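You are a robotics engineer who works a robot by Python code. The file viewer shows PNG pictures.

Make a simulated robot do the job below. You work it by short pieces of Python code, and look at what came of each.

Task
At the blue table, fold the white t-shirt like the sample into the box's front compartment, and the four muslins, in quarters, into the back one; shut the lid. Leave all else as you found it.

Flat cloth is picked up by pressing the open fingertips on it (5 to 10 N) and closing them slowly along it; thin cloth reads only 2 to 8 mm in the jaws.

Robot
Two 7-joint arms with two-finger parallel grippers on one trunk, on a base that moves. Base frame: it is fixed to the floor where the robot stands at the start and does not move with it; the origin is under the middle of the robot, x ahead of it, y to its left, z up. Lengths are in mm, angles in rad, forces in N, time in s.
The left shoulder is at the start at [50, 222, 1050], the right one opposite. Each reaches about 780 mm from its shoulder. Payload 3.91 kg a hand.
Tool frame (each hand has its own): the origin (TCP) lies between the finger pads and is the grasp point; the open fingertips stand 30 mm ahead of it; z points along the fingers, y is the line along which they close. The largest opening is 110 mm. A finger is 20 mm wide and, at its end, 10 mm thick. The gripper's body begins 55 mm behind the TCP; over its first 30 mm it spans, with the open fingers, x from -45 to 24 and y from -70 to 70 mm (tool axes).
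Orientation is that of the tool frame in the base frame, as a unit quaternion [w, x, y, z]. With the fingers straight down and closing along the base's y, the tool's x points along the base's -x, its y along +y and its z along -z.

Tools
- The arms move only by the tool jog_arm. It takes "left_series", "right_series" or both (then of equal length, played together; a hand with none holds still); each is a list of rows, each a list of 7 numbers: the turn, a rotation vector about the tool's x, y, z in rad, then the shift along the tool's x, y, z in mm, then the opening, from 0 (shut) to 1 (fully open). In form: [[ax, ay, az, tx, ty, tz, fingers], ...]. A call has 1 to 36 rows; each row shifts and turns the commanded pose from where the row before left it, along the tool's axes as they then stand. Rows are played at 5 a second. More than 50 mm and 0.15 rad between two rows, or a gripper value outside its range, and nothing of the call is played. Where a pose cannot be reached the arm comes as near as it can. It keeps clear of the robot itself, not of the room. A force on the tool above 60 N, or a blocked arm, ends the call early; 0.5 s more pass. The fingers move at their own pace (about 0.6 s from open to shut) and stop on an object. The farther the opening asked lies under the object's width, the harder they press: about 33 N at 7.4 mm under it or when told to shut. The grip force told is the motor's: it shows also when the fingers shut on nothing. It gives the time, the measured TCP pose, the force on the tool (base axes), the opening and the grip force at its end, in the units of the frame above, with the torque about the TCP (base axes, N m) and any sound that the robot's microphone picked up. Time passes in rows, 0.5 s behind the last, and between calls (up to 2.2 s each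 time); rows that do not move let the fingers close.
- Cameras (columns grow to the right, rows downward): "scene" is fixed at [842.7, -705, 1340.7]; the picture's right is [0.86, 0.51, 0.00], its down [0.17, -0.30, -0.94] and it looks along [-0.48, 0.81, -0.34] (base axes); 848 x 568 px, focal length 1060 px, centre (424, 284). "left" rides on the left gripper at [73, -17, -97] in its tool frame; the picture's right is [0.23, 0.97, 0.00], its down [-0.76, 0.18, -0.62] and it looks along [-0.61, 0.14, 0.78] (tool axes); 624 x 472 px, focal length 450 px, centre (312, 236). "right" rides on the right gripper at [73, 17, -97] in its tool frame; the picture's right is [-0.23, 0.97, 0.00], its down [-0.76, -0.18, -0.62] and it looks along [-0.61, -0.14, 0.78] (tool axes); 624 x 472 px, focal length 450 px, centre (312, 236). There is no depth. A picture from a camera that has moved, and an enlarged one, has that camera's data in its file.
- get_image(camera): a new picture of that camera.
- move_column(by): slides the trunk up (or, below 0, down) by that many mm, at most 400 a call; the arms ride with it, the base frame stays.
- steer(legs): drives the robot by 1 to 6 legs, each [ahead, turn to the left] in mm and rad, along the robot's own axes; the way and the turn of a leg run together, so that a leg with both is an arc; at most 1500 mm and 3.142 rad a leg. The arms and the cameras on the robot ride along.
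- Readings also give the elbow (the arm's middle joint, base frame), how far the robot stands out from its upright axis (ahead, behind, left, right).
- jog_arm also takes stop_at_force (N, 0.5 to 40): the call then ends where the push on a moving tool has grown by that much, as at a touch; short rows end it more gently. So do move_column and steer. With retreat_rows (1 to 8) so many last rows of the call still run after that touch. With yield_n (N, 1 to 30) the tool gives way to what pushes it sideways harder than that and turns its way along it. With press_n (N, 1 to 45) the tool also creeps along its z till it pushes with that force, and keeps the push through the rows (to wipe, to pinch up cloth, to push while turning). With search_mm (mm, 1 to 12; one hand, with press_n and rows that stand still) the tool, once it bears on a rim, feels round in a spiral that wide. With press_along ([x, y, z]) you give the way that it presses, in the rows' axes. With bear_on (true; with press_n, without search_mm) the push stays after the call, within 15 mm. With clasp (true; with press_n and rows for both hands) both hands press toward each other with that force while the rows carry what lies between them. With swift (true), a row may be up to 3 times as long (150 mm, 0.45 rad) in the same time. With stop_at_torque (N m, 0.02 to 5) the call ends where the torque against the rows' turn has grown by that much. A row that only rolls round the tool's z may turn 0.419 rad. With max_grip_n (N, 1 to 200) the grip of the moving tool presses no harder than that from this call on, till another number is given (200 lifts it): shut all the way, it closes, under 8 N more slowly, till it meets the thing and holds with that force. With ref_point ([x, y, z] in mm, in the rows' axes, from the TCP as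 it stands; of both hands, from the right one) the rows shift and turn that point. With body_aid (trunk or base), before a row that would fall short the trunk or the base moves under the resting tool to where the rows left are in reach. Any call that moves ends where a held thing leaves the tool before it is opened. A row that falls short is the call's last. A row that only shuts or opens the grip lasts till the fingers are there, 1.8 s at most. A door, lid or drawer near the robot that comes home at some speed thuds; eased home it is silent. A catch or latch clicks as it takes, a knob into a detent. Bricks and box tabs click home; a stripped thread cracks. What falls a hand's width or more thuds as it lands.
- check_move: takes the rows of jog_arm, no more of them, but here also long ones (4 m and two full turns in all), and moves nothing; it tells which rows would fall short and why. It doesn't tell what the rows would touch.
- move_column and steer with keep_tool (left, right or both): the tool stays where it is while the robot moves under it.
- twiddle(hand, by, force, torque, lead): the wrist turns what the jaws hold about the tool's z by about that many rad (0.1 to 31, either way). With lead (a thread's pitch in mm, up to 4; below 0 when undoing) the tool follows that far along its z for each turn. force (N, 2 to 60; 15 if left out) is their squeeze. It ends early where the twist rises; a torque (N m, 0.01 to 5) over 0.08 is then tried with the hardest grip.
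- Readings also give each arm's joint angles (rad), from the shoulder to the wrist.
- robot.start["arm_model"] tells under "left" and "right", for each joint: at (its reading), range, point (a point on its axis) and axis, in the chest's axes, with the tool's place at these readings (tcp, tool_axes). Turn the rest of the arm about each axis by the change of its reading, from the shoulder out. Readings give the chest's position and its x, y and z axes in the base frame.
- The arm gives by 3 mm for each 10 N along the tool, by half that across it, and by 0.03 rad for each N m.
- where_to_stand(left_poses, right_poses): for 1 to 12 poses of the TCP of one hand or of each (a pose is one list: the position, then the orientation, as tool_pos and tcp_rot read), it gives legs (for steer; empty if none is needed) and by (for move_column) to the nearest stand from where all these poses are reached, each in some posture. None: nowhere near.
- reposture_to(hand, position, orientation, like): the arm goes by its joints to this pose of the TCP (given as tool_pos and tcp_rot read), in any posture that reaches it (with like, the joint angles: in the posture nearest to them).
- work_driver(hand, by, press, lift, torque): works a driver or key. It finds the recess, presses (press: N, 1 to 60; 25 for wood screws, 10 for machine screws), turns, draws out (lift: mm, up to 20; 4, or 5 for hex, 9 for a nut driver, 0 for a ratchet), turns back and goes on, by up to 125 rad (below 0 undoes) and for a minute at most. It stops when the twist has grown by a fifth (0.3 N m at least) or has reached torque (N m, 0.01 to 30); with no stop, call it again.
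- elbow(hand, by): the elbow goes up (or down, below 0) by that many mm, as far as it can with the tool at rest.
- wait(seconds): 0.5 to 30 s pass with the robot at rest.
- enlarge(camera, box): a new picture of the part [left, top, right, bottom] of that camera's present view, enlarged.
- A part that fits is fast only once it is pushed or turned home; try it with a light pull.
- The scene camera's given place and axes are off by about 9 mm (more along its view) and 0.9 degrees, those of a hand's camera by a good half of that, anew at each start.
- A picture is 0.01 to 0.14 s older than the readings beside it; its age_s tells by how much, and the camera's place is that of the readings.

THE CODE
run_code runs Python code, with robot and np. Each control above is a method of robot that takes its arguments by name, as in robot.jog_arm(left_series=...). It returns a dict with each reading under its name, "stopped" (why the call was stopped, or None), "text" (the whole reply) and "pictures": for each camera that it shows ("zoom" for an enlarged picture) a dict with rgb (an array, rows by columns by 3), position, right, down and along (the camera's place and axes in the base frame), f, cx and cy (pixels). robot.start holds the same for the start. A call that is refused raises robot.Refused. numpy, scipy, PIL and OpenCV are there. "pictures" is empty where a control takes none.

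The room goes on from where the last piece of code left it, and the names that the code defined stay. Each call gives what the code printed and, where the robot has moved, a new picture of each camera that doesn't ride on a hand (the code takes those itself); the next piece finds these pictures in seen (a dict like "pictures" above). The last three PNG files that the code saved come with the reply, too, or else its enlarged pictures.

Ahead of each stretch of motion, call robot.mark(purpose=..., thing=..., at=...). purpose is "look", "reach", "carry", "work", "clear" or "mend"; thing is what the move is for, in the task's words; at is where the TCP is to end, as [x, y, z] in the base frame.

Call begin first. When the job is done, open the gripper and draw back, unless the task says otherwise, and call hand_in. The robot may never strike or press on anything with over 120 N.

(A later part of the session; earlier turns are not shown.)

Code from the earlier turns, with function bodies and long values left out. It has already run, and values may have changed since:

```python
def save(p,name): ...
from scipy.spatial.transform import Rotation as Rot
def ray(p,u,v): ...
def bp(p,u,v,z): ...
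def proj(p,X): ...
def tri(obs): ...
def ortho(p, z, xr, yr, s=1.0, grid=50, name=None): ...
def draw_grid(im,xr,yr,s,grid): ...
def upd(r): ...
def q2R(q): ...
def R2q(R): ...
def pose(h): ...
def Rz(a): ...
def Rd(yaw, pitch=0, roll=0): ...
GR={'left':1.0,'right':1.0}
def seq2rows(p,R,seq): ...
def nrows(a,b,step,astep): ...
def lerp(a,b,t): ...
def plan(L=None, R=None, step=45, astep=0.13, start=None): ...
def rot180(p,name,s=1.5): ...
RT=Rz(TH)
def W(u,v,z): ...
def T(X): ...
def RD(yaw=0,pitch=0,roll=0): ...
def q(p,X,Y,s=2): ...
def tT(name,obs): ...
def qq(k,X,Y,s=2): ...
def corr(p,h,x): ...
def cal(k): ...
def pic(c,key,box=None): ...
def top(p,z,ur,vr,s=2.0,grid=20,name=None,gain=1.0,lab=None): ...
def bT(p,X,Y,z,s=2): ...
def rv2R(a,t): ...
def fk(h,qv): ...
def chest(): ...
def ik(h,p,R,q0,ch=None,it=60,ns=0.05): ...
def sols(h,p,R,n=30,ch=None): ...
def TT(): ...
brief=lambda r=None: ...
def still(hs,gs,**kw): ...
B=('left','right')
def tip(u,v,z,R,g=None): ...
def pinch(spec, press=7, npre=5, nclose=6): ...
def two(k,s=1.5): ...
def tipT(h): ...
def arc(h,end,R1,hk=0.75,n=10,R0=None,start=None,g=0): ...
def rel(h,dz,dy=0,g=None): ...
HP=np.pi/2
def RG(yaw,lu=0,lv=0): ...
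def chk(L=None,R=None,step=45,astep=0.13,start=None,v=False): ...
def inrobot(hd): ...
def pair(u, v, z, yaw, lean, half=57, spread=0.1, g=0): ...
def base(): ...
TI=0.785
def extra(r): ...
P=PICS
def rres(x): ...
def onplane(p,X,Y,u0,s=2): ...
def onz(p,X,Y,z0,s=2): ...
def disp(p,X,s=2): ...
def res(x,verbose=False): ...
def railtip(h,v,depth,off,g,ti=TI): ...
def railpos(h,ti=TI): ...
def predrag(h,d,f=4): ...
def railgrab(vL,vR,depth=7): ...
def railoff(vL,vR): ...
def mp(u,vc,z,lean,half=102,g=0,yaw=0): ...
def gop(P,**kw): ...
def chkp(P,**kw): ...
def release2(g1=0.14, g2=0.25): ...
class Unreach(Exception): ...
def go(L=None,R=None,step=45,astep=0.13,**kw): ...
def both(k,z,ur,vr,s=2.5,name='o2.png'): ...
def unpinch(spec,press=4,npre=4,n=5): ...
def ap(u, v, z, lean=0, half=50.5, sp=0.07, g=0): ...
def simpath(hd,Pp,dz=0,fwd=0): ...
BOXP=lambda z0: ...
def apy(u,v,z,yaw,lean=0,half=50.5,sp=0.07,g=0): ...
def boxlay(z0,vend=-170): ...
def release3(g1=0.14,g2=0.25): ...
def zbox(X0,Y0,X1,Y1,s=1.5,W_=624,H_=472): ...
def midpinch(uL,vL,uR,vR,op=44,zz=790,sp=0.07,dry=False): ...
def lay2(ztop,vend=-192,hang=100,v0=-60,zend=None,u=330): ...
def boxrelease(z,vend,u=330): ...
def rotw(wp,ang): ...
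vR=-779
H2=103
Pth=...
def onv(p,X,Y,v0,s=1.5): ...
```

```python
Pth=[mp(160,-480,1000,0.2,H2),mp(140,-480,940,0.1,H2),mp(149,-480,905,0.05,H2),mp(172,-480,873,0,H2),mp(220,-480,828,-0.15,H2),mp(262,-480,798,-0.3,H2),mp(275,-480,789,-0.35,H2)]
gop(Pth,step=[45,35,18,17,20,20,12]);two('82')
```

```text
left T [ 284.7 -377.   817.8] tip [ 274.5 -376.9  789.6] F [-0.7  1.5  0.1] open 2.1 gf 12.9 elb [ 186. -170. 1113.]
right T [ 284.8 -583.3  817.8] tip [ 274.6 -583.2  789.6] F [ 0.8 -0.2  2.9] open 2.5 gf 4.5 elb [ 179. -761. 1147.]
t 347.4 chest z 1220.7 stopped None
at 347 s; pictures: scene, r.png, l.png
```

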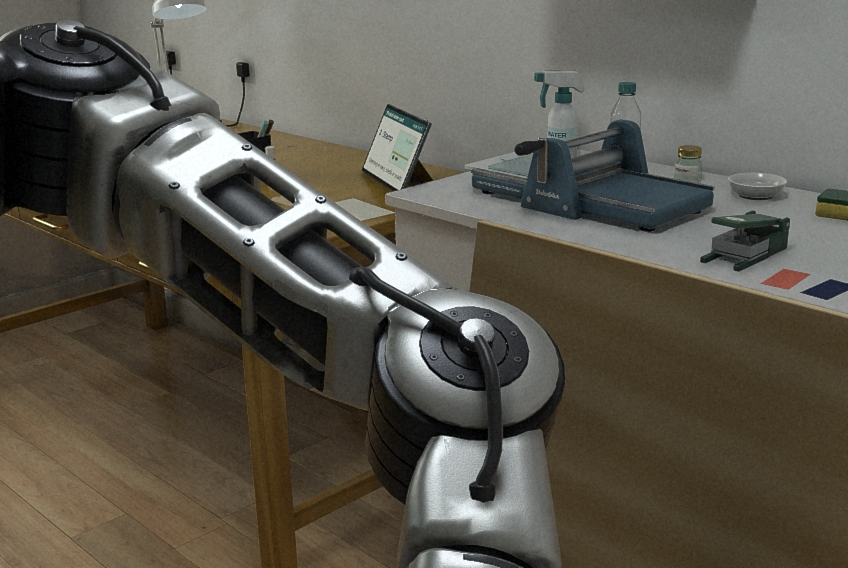

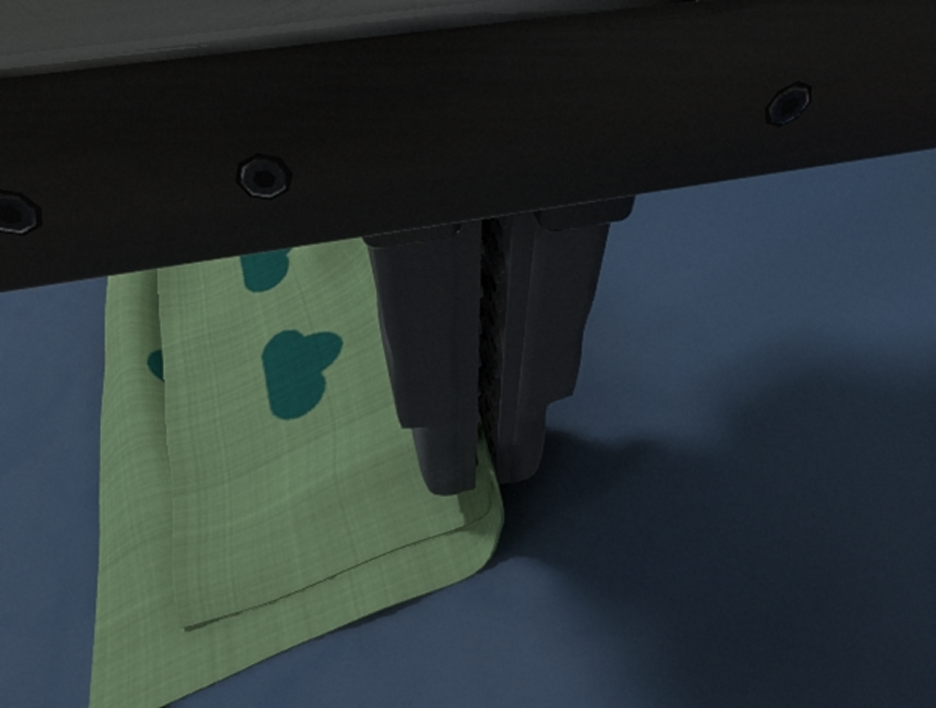

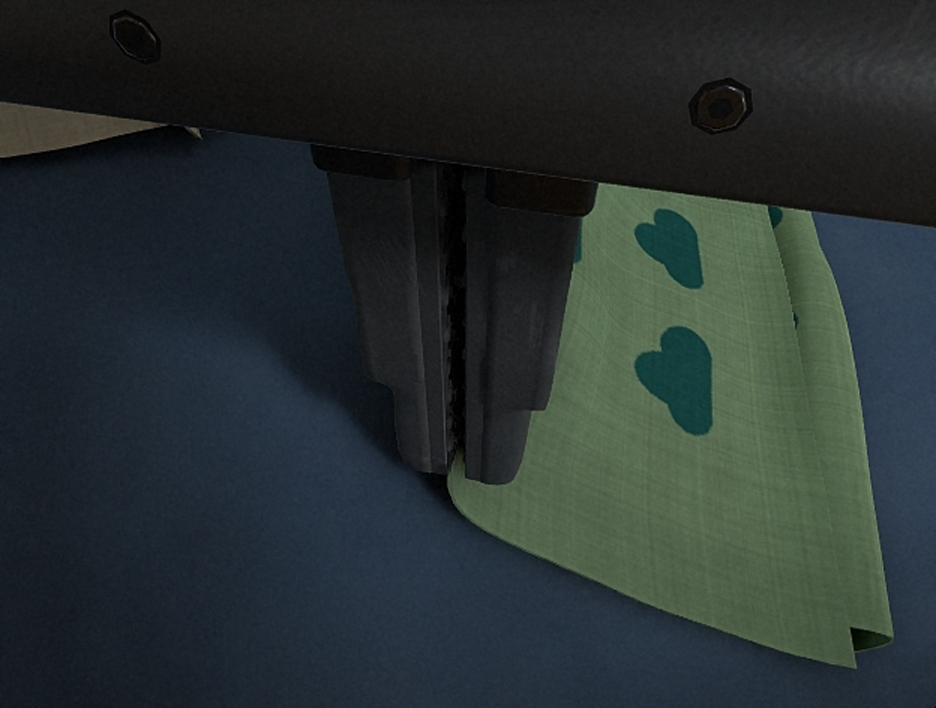

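```python
both('82',783,(120,310),(-630,-330),2.0)
z=pic('left','l82z',zbox(700,500,936,708));rot180(z,'l.png',1.3)
z=pic('left','l82y',zbox(700,180,936,420));rot180(z,'r.png',1.3)
```

```text
at 347 s; pictures: o2.png, l.png, r.png
```

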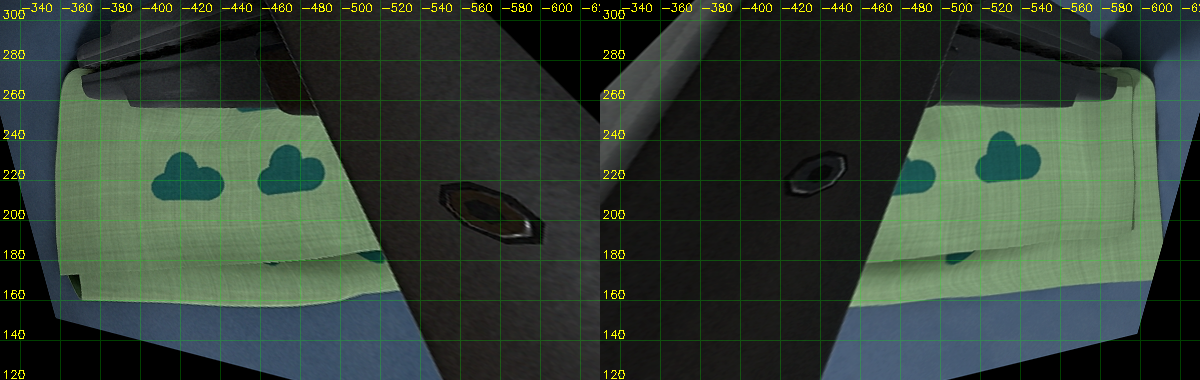

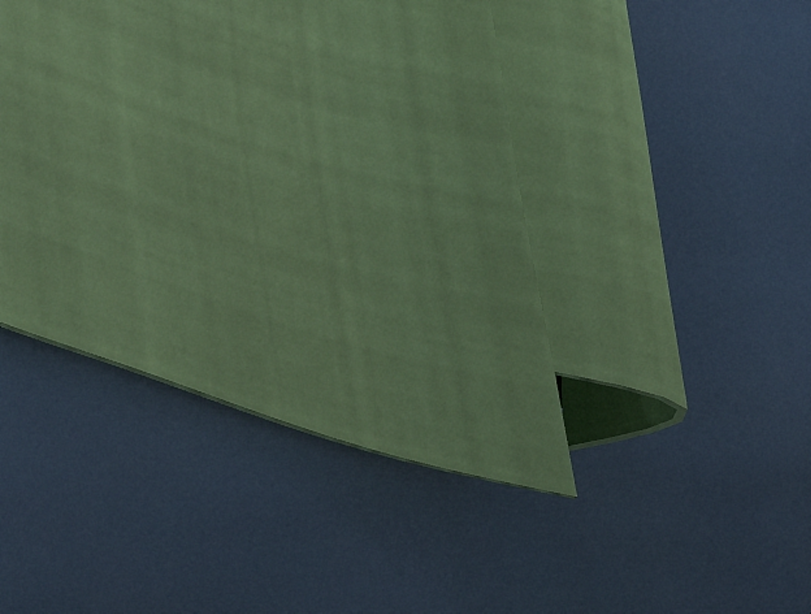

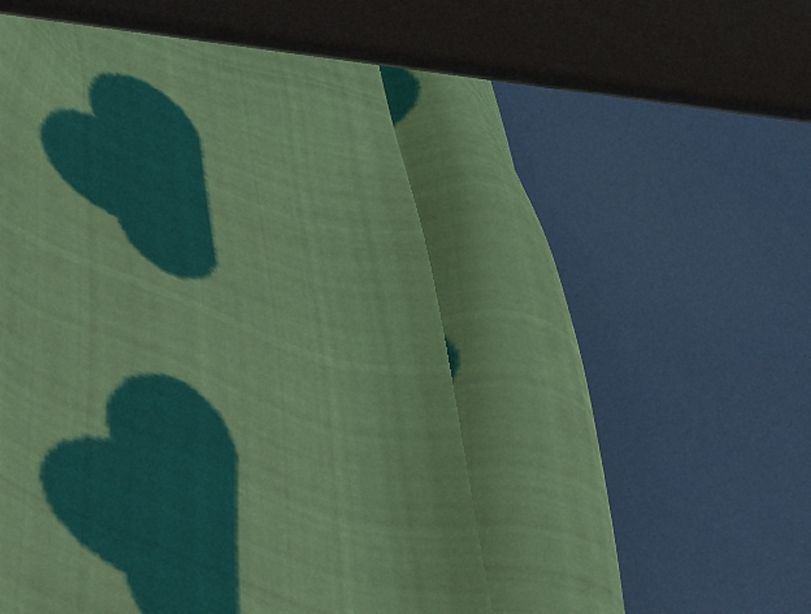

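```python
robot.mark(purpose='mend',thing='green muslin',at=[float(x) for x in W(170,-480,816)])
gop([mp(278,-480,830,-0.2,H2),mp(305,-480,895,0.1,H2),mp(345,-480,945,0.3,H2)],step=[20,25,20]);two('83')
```

```text
left T [ 337.6 -376.4  973.9] tip [ 346.4 -376.5  945.2] F [-1.2  0.7  0.5] open 2.1 gf 12.3 elb [ 189. -109. 1217.]
right T [ 336.1 -582.2  974. ] tip [ 344.9 -582.4  945.3] F [0.9 2.  1.9] open 2.3 gf 3.7 elb [ 156. -822. 1254.]
t 349.6 chest z 1220.4 stopped None
at 351 s; pictures: scene, r.png, l.png
```

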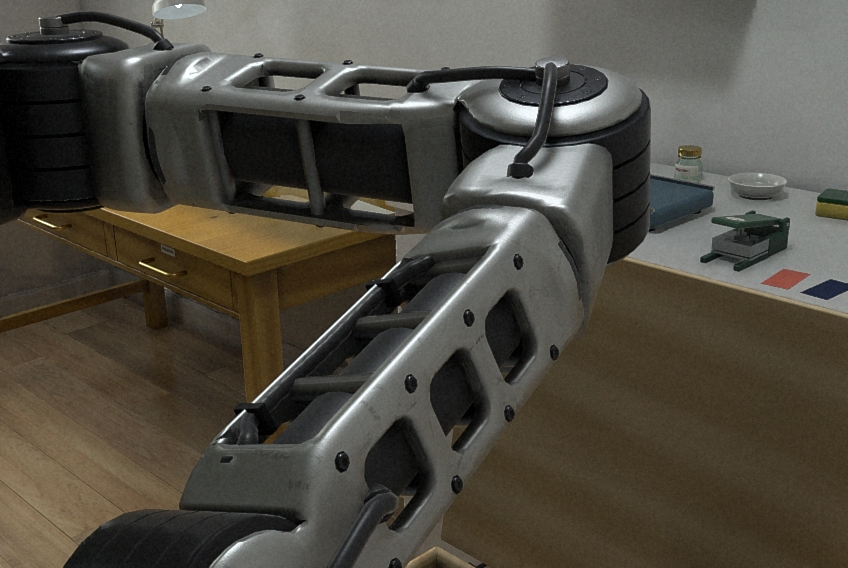

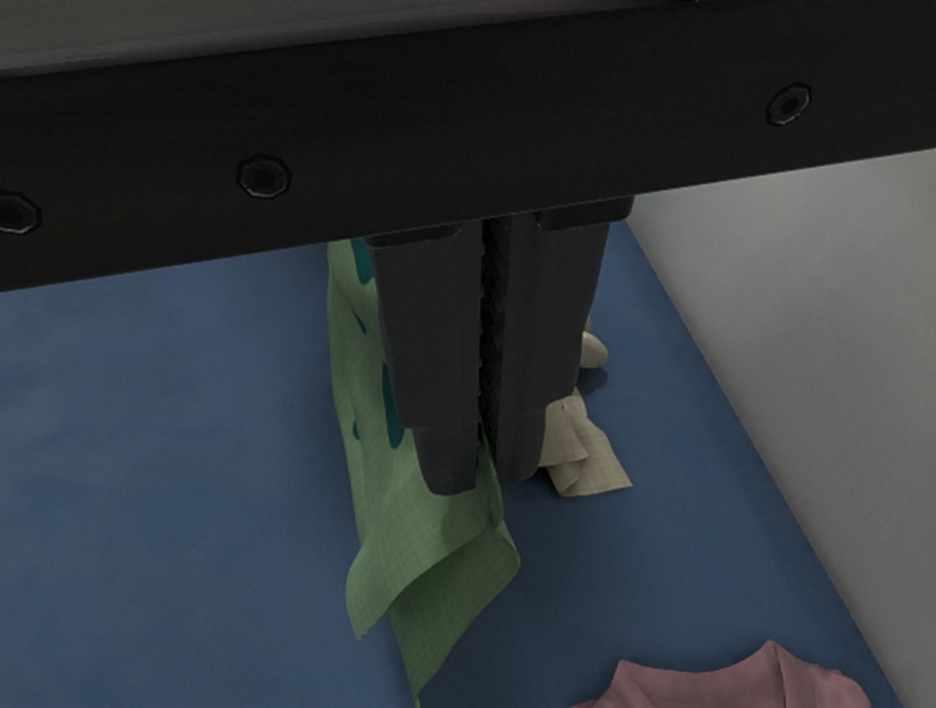

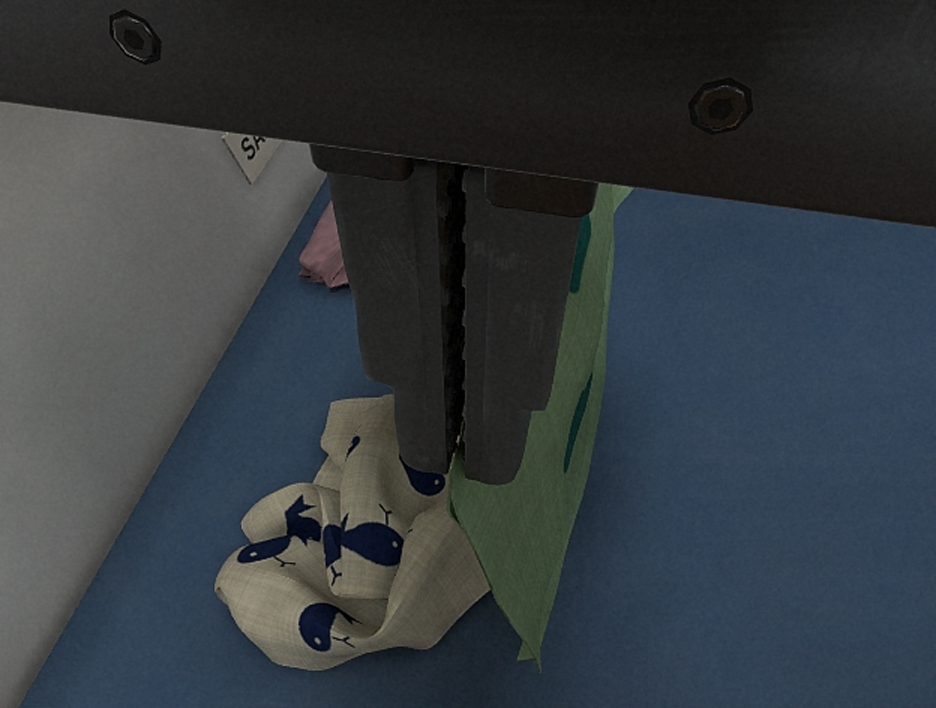

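```python
Pth=[mp(326,-480,928,0.3,H2),mp(292,-480,904,0.35,H2),mp(256,-480,880,0.4,H2),mp(222,-480,853,0.45,H2),mp(188,-480,817,0.5,H2),mp(170,-480,797,0.5,H2),mp(162,-480,789,0.5,H2)]
gop(Pth,step=[14,15,15,15,17,14,12]);two('84');both('84',783,(130,330),(-630,-330),2.0)
```

```text
left T [ 147.  -376.5  815.3] tip [ 161.3 -376.5  788.9] F [-1.7  0.7 -1.3] open 2.1 gf 12.2 elb [ 170. -136. 1094.]
right T [ 148.1 -582.8  815.2] tip [ 162.4 -582.8  788.9] F [2.9 0.4 1. ] open 2.3 gf 4.3 elb [ 118. -836. 1106.]
t 354.4 chest z 1220.9 stopped None
at 354 s; pictures: scene, r.png, l.png, o2.png
```

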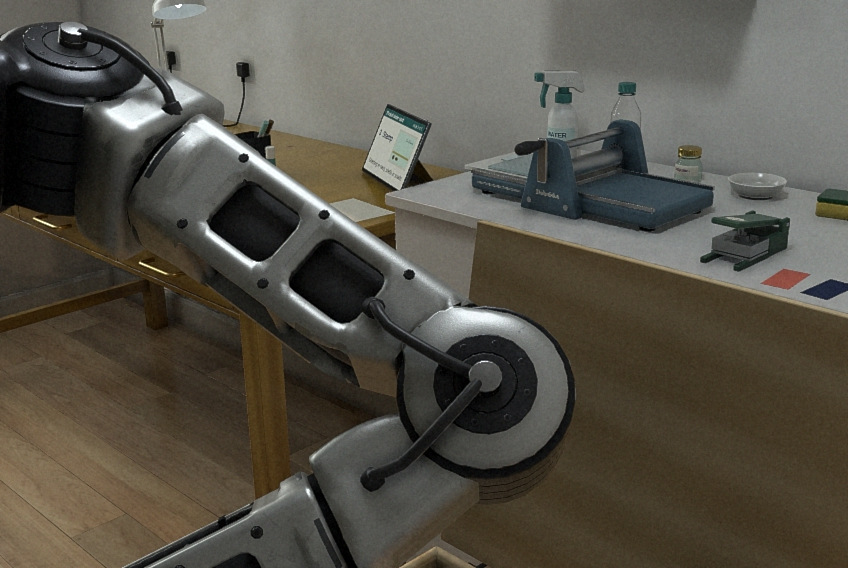

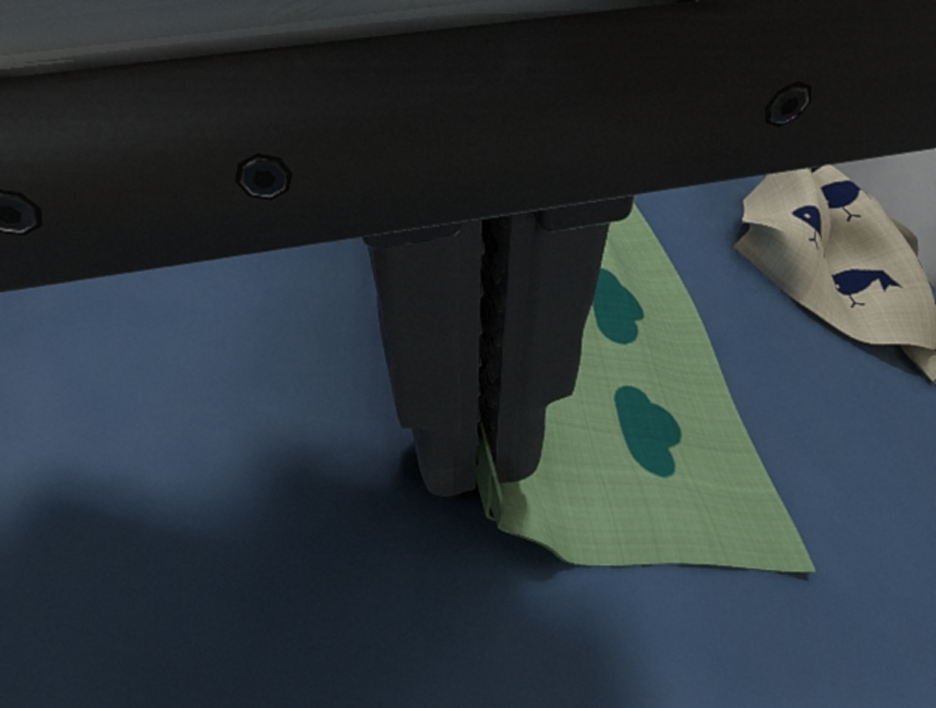

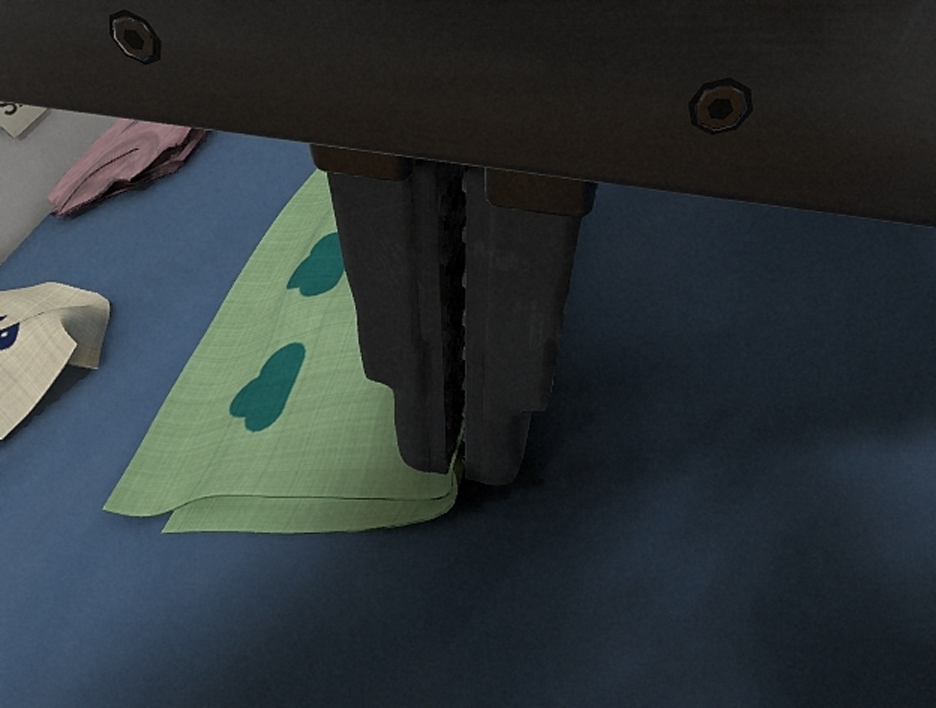

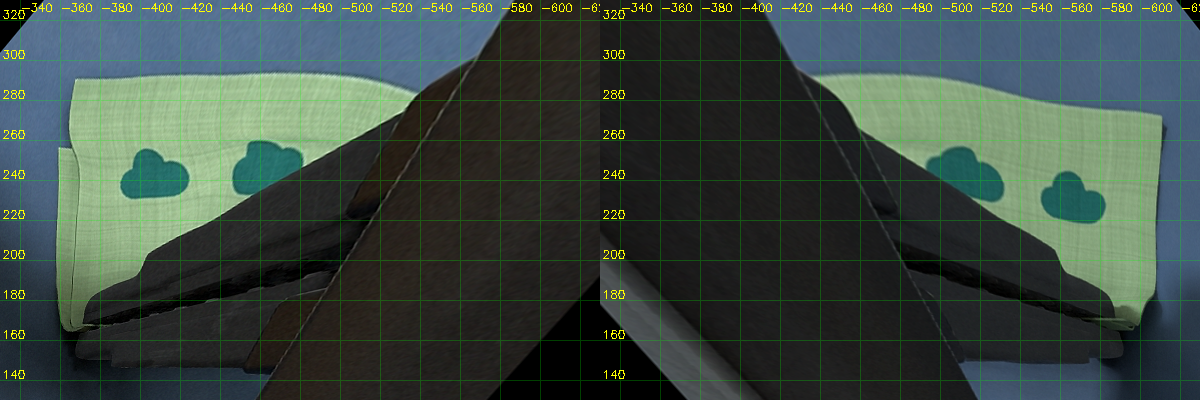

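```python
L,R=release2()
g=30/110
L+=[tip(190,-380,850,RG(-HP,0.25),g),tip(262,-382,835,RG(-HP,0),g)]
R+=[tip(185,-588,850,RG(HP,0.25),g),tip(248,-596,835,RG(HP,0),g)]
L[2]=(L[2][0],L[2][1],g);R[2]=(R[2][0],R[2][1],g)
robot.mark(purpose='mend',thing='green muslin',at=[float(x) for x in W(262,-488,812)])
go(L,R,step=[15,15,30,35,35]);two('85');both('85',783,(130,330),(-630,-330),2.0)
```

```text
left T [ 262.8 -383.4  865.6] tip [ 262.7 -383.4  835.6] F [ 0.3 -1.4 -1.4] open 30.2 gf 0.1 elb [ 187. -123. 1154.]
right T [ 248.4 -596.4  864.9] tip [ 248.4 -596.3  834.9] F [0.3 1.  3.2] open 30.6 gf 0.2 elb [ 146. -835. 1181.]
t 356.7 chest z 1221.5 stopped None
at 357 s; pictures: scene, r.png, l.png, o2.png
```

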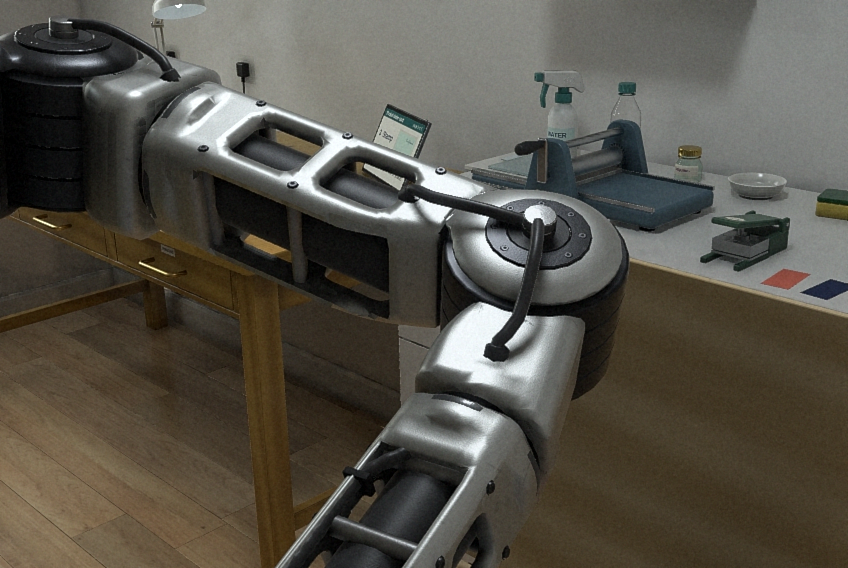

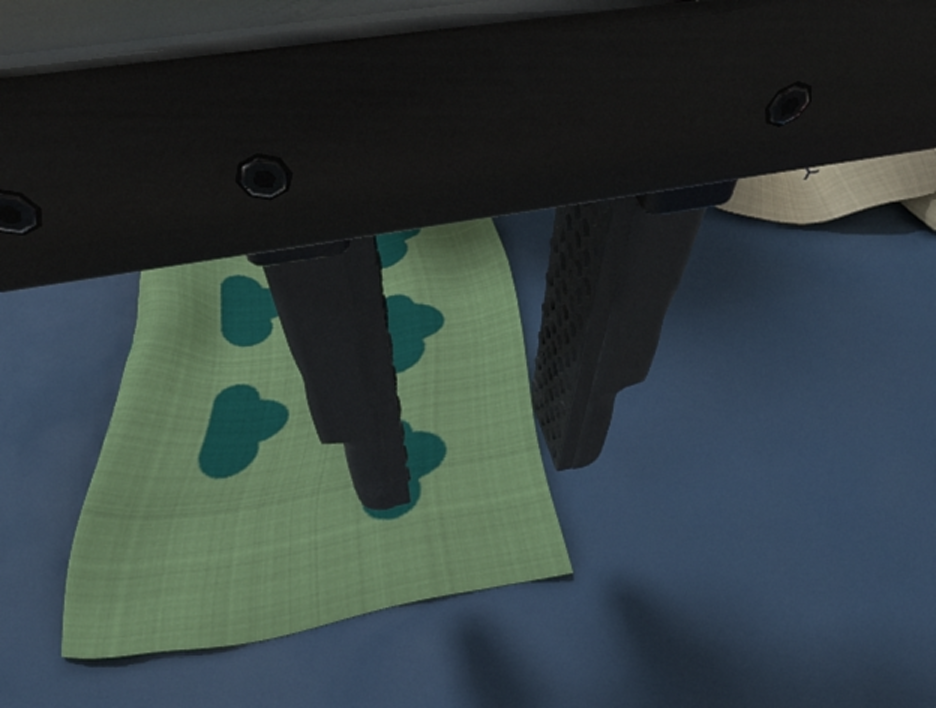

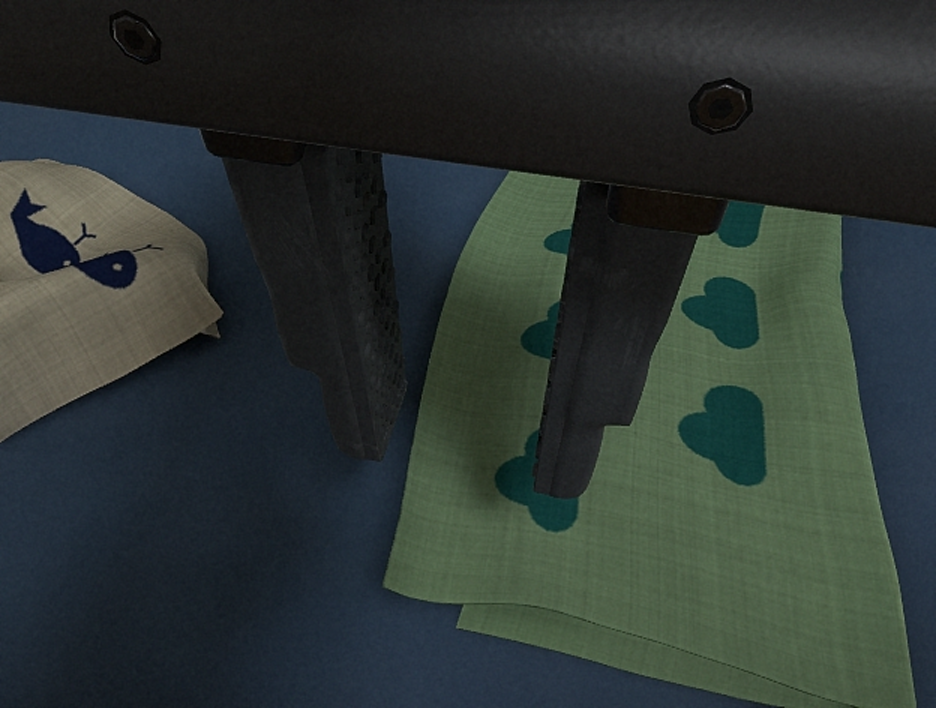

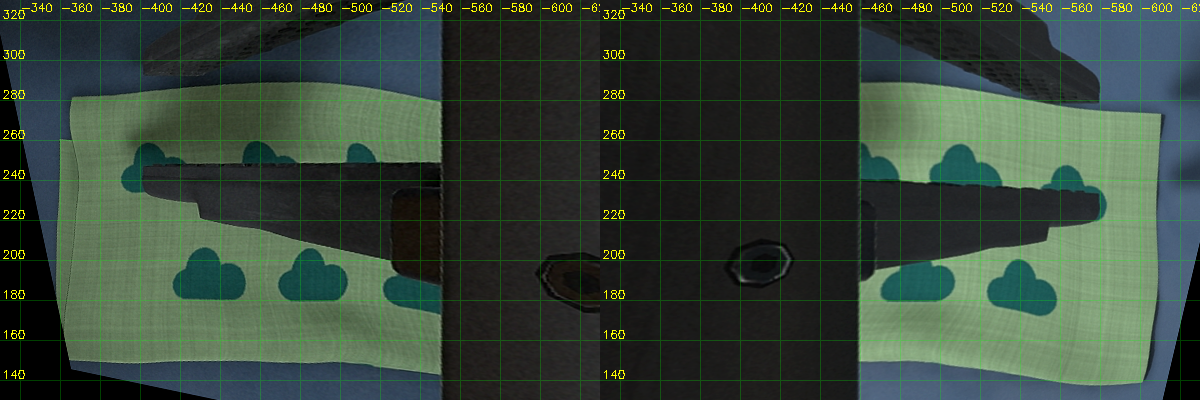

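```python
tT('left top corner',[q(P['l84'],104,510,1.5),q(P['l85'],384,586,1.5)])
tT('left under corner',[q(P['l84'],162,533,1.5),q(P['l85'],457,628,1.5)])
tT('right top corner',[q(P['r84'],815,571,1.5),q(P['r85'],572,574,1.5)])
z=pic('left','l85z',zbox(340,500,620,700));rot180(z,'l.png',1.4)
z=pic('right','r85z',zbox(330,500,620,700));rot180(z,'r.png',1.4)
```

```text
left top corner [ 280. -365.  788.] [(-0.1, 0.2), (0.1, -0.3)]
left under corner [ 260. -361.  780.] [(0.0, -0.0), (-0.0, 0.0)]
right top corner [ 273. -611.  782.] [(-0.0, -0.0), (0.0, 0.0)]
at 357 s; pictures: l.png, r.png
```

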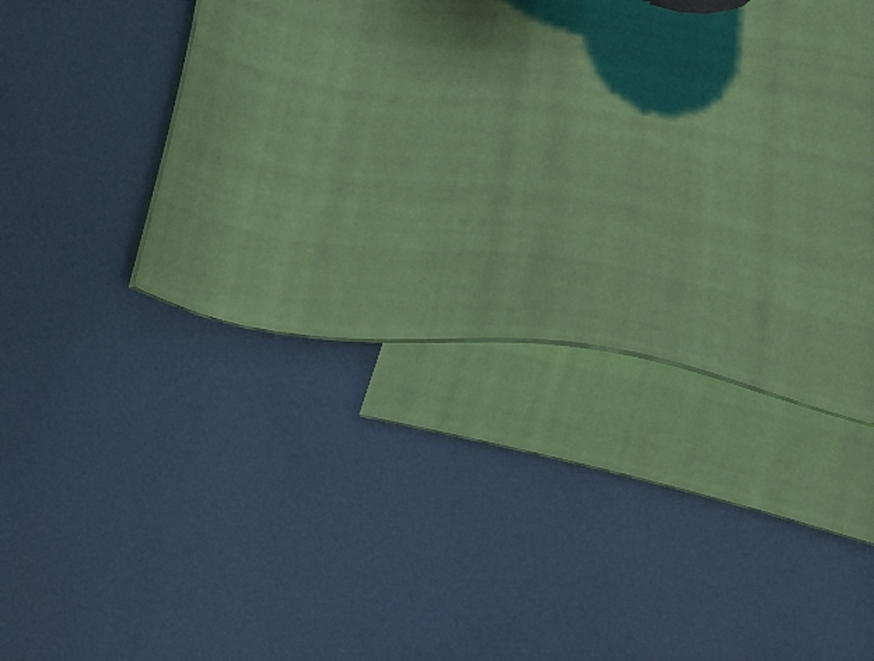

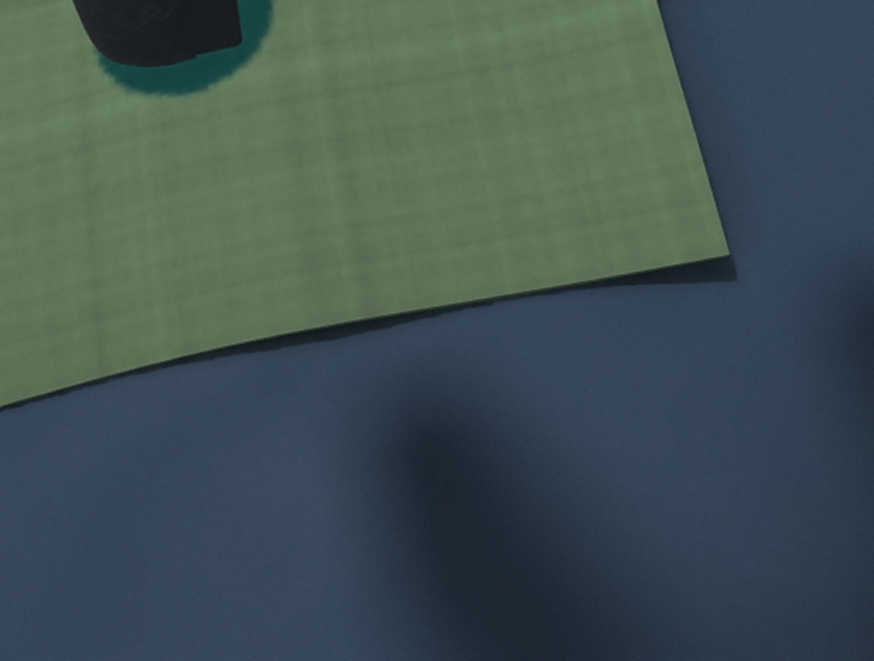

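```python
print((pose('left')[1][:,1]@RT).round(2),(pose('right')[1][:,1]@RT).round(2))
oL,oR=18,21
go([tip(259+oL/2,-379.5,800,RG(-HP,-0.04),oL/110),tip(259+oL/2,-379.5,790,RG(-HP,-0.04),oL/110)],
   [tip(246.5+oR/2,-597,800,RG(HP,-0.04),oR/110),tip(246.5+oR/2,-597,790,RG(HP,-0.04),oR/110)],step=[20,10],quiet=True)
pinch({'left':(oL,-1),'right':(oR,1)},npre=7,nclose=3,press=8);two('86')
rot180(pic('left','l86z',zbox(330,370,600,560)),'l.png',1.4);rot180(pic('right','r86z',zbox(350,380,620,570)),'r.png',1.4)
```

```text
[ 1. -0. -0.] [-1. -0.  0.]
left T [ 263.2 -379.4  811.8] tip [ 262.4 -379.3  781.8] F [2.2 0.  7.3] open 0.0 gf 0.8 elb [ 182. -135. 1127.]
right T [ 250.6 -596.8  811. ] tip [ 249.6 -596.9  781. ] F [ 4.1 -0.8  9.1] open 0.0 gf 0.5 elb [ 150. -818. 1150.]
t 360.2 chest z 1221.5 stopped None
at 360 s; pictures: scene, l.png, r.png
```

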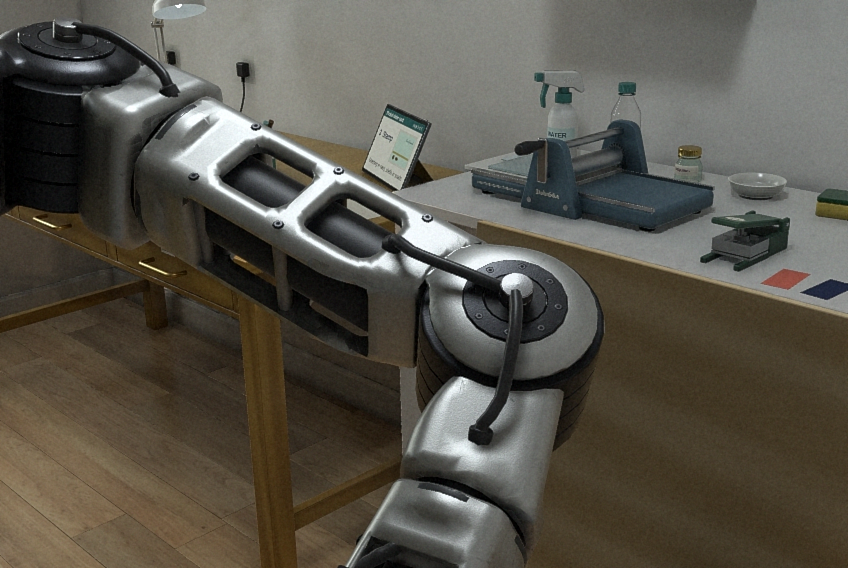

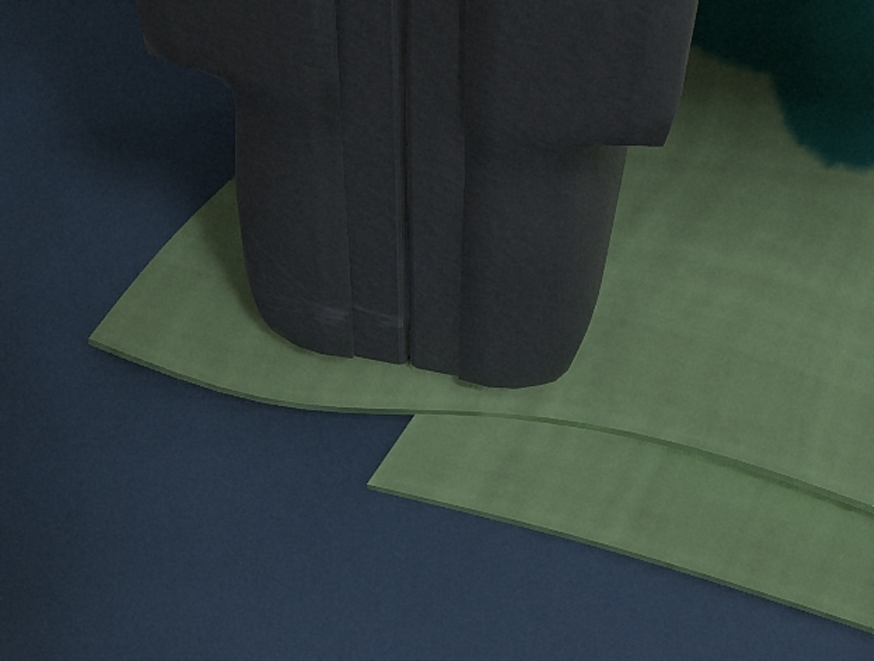

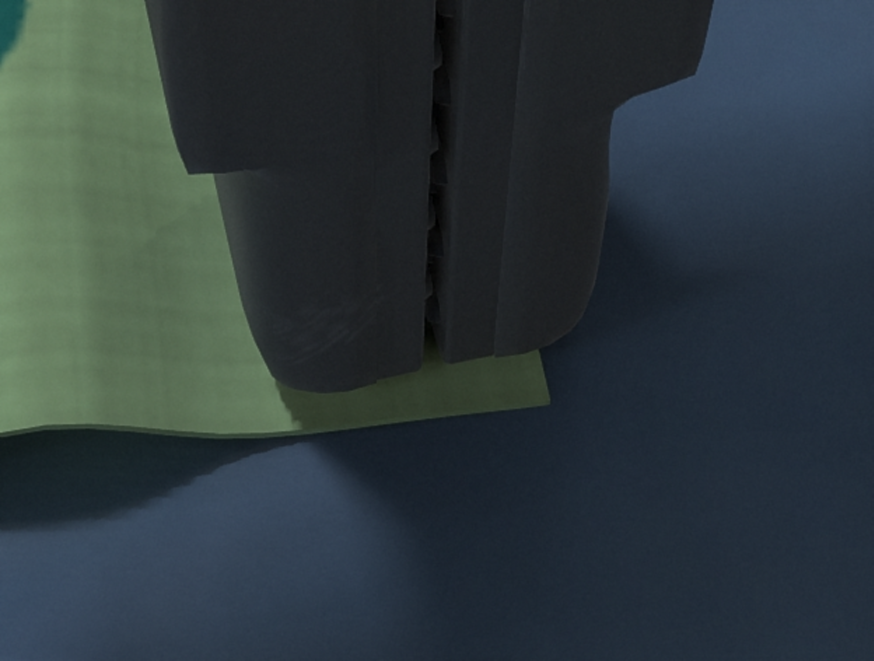

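```python
g=45/110
go([tip(262,-379.5,792,RG(-HP,-0.05),0.05),tip(252.5,-379.5,799,RG(-HP,-0.1),g),tip(252.5,-379.5,799,RG(-HP,-0.1),g),tip(252.5,-379.5,799,RG(-HP,-0.1),g)],
   [tip(249,-597,792,RG(HP,-0.05),0.05),tip(234,-597,801,RG(HP,-0.1),g),tip(234,-597,801,RG(HP,-0.1),g),tip(234,-597,801,RG(HP,-0.1),g)],step=20)
two('87');both('87',783,(130,330),(-630,-330),2.0)
```

```text
!! left off by [-1.34  0.72 -3.35]
left T [ 254.  -379.1  825.5] tip [ 250.7 -379.1  795.7] F [ 1.1 -0.2 -0.8] open 45.0 gf 0.0 elb [ 183. -131. 1131.]
right T [ 235.6 -597.5  828.7] tip [ 232.3 -597.4  798.9] F [0.8 0.6 2.8] open 44.5 gf 0.0 elb [ 147. -826. 1157.]
t 361.2 chest z 1221.5 stopped None
at 361 s; pictures: scene, r.png, l.png, o2.png
```

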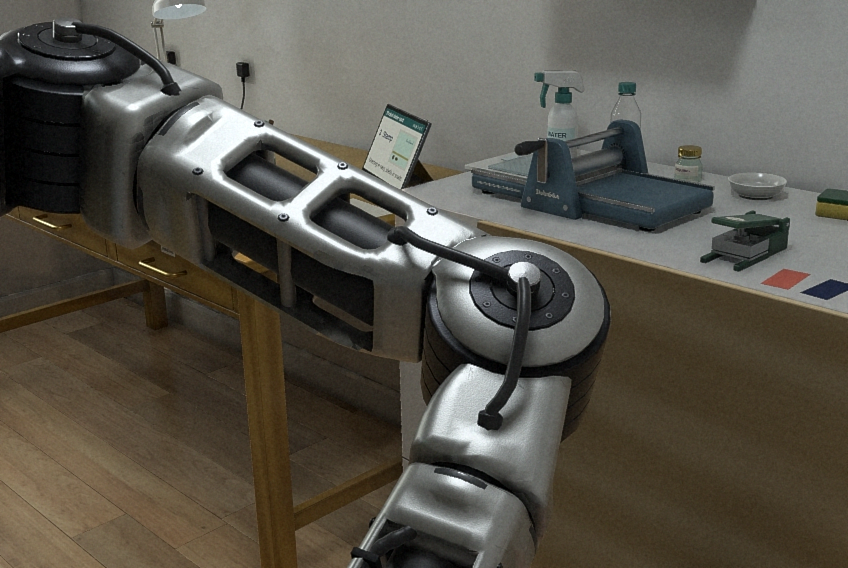

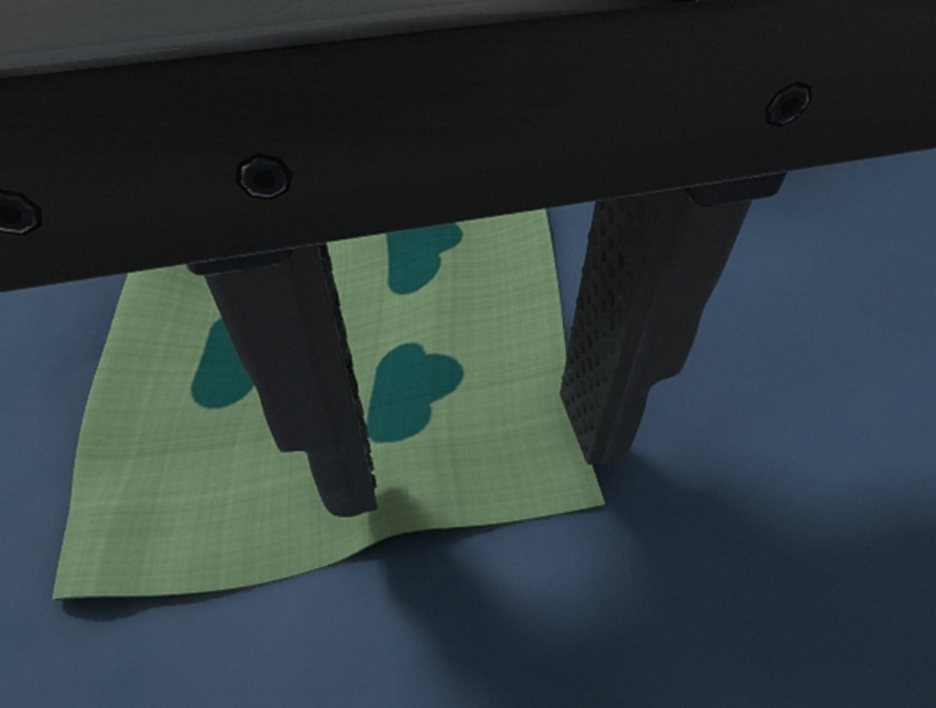

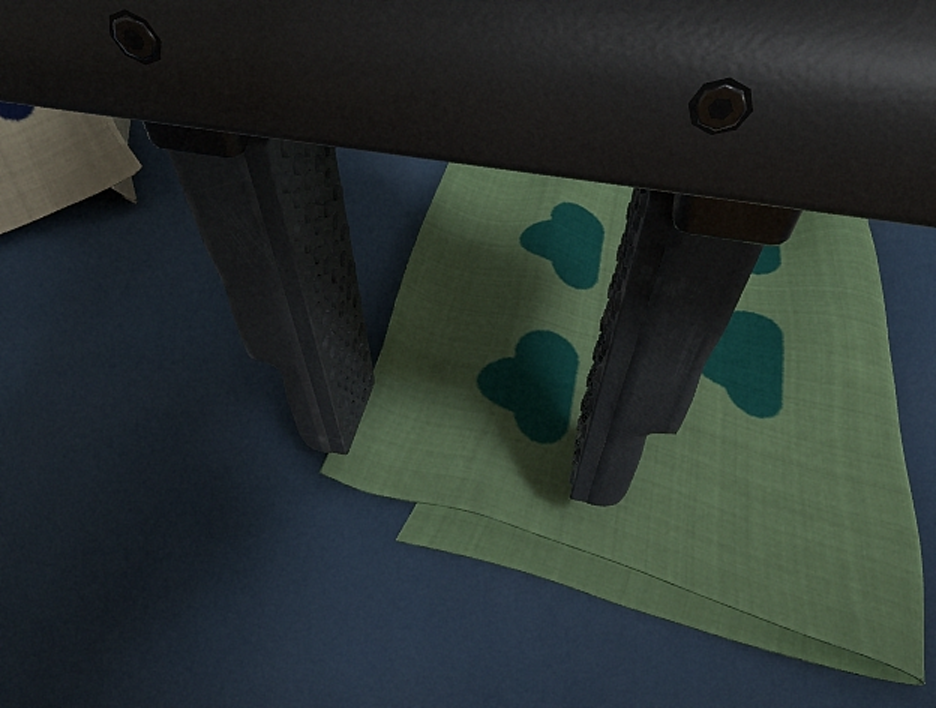

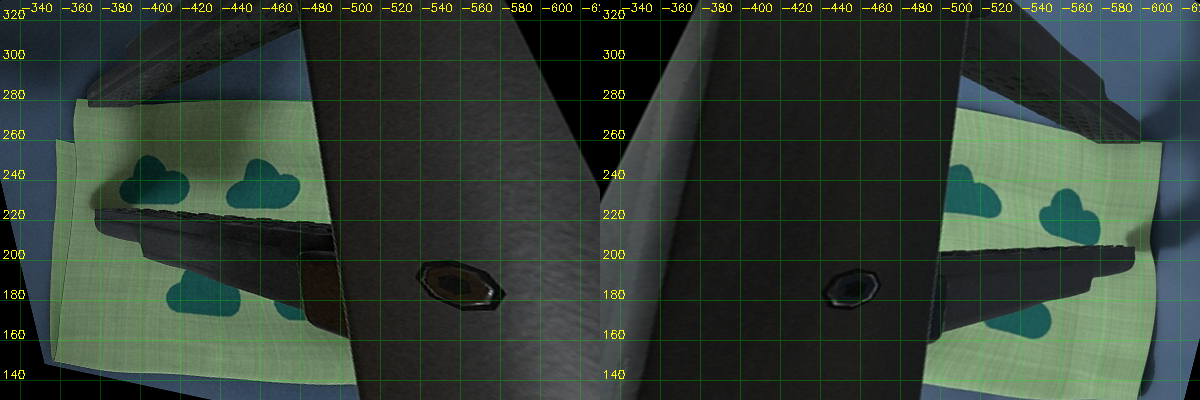

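```python
print(bT(P['r87'],53,598,786,1.5),bT(P['r87'],604,505,782,1.5),bT(P['l87'],320,472,787,1.5),bT(P['l87'],396,540,781,1.5),bT(P['l87'],925,685,785,1.5))
def hemrows(s,op,d1,delta=0.1,npre=7,n1=3,n2=6):
    # s: side of tool y on which the outer finger stands
    rows=[[0,0,0,0,0,0,op/110]]*npre
    for i in range(n1): rows.append([0,0,0,0,-s*d1/2/n1,0,(op-d1*(i+1)/n1)/110])
    o2=op-d1;p=np.array([0,s*(o2/2+3),30.]);Rr=Rot.from_rotvec([s*delta,0,0]).as_matrix();t=p-Rr@p
    rows.append([s*delta,0,0,*[float(x) for x in t],o2/110])
    for i in range(n2): rows.append([0,0,0,0,s*(o2-3)/2/n2,0,(o2-(o2-3)*(i+1)/n2)/110 if i<n2-1 else 0])
    return [[float(x) for x in r] for r in rows+[[0,0,0,0,0,0,0]]*2]
oL,oR=46,52
go([tip(275-oL/2,-380.5,790,RG(-HP,-0.025),oL/110)],[tip(252-oR/2,-597,790,RG(HP,-0.025),oR/110)],step=8,quiet=True)
r=upd(robot.jog_arm(left_series=hemrows(1,oL,13),right_series=hemrows(-1,oR,12),press_n=8));extra(r);GR['left']=GR['right']=0;TT()
two('88')
rot180(pic('left','l88z',zbox(300,350,640,580)),'l.png',1.4);rot180(pic('right','r88z',zbox(300,360,640,590)),'r.png',1.4)
```

```text
[ 131.38 -599.68  786.  ] [ 258.58 -610.72  782.  ] [ 279.8  -366.68  787.  ] [ 260.47 -358.72  781.  ] [ 150.87 -355.52  785.  ]
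left T [ 263.  -381.5  812. ] tip [ 259.4 -381.4  782.2] F [-3.2  1.1 10.5] open 8.2 gf 26.0 elb [ 181. -142. 1121.]
right T [ 241.6 -596.5  812. ] tip [ 238.2 -596.6  782.2] F [-1.8 -1.3  8.2] open 8.7 gf 26.3 elb [ 150. -817. 1146.]
t 366.0 chest z 1221.5 stopped None
at 366 s; pictures: scene, l.png, r.png
```

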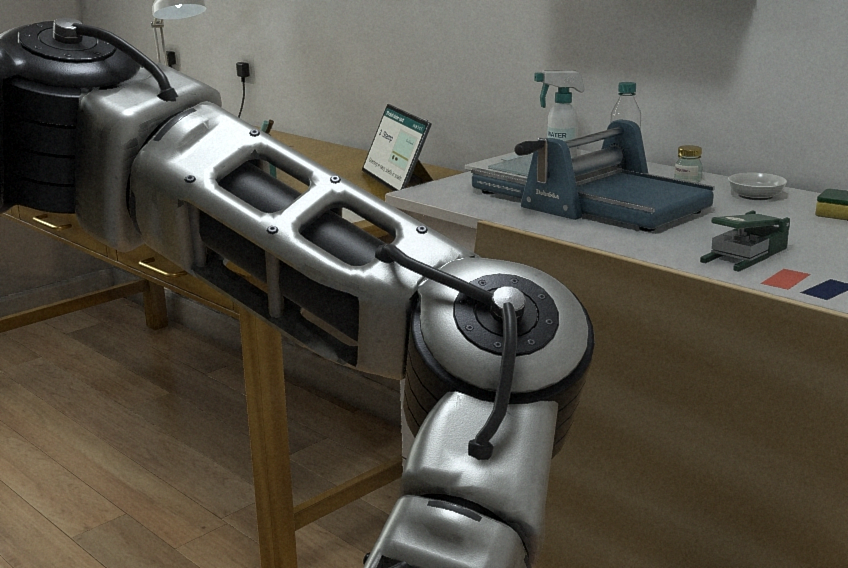

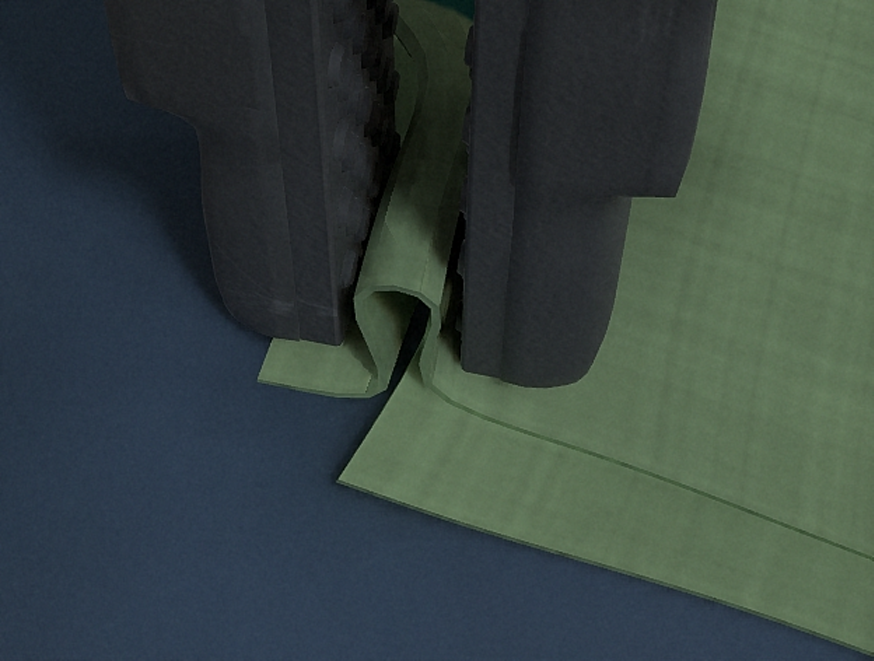

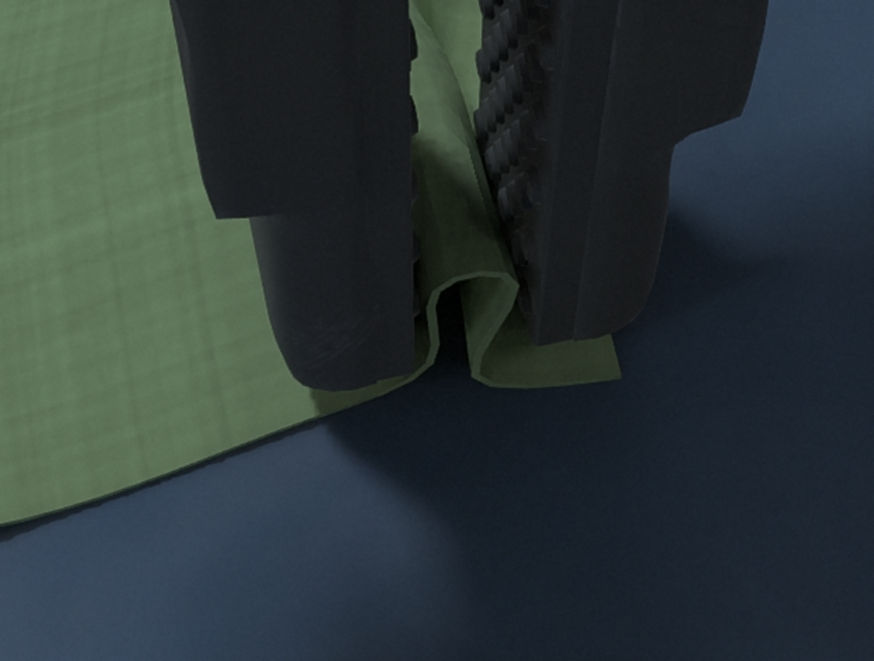

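```python
def hp(uL,z,lean,dv=0,g=0,sk=-22,vL=-381,vR=-596.5,yaw=-0.09):
    Q=RT@Rz(yaw)@RT.T
    return [tip(uL,vL+dv,z,Q@RG(-HP,lean),g),tip(uL+sk,vR+dv,z,Q@RG(HP,lean),g)]
Pth=[hp(254,796,-0.15,0,yaw=-0.02),hp(240,818,-0.2,2,yaw=-0.05),hp(205,853,-0.2,6),hp(165,868,-0.15,11),hp(135,862,-0.05,15),hp(116,846,0.0,18),hp(110,838,0.0,19)]
if chkp(Pth,step=16,v=True):
    gop(Pth,step=16);two('89');both('89',782,(70,300),(-630,-330),2.0)
```

```text
chk 16 every row is in reach
!! left off by [ 0.69  1.03 -4.5 ]
left T [ 110.4 -360.8  863.5] tip [ 110.2 -360.8  833.5] F [ 1.3 -0.9  1.3] open 8.3 gf 26.9 elb [ 168.  -90. 1135.]
right T [  88.7 -578.1  865.8] tip [  88.5 -578.1  835.8] F [0.8 0.7 0.9] open 8.8 gf 26.9 elb [ 126. -848. 1148.]
t 369.7 chest z 1220.8 stopped None
at 370 s; pictures: scene, r.png, l.png, o2.png
```

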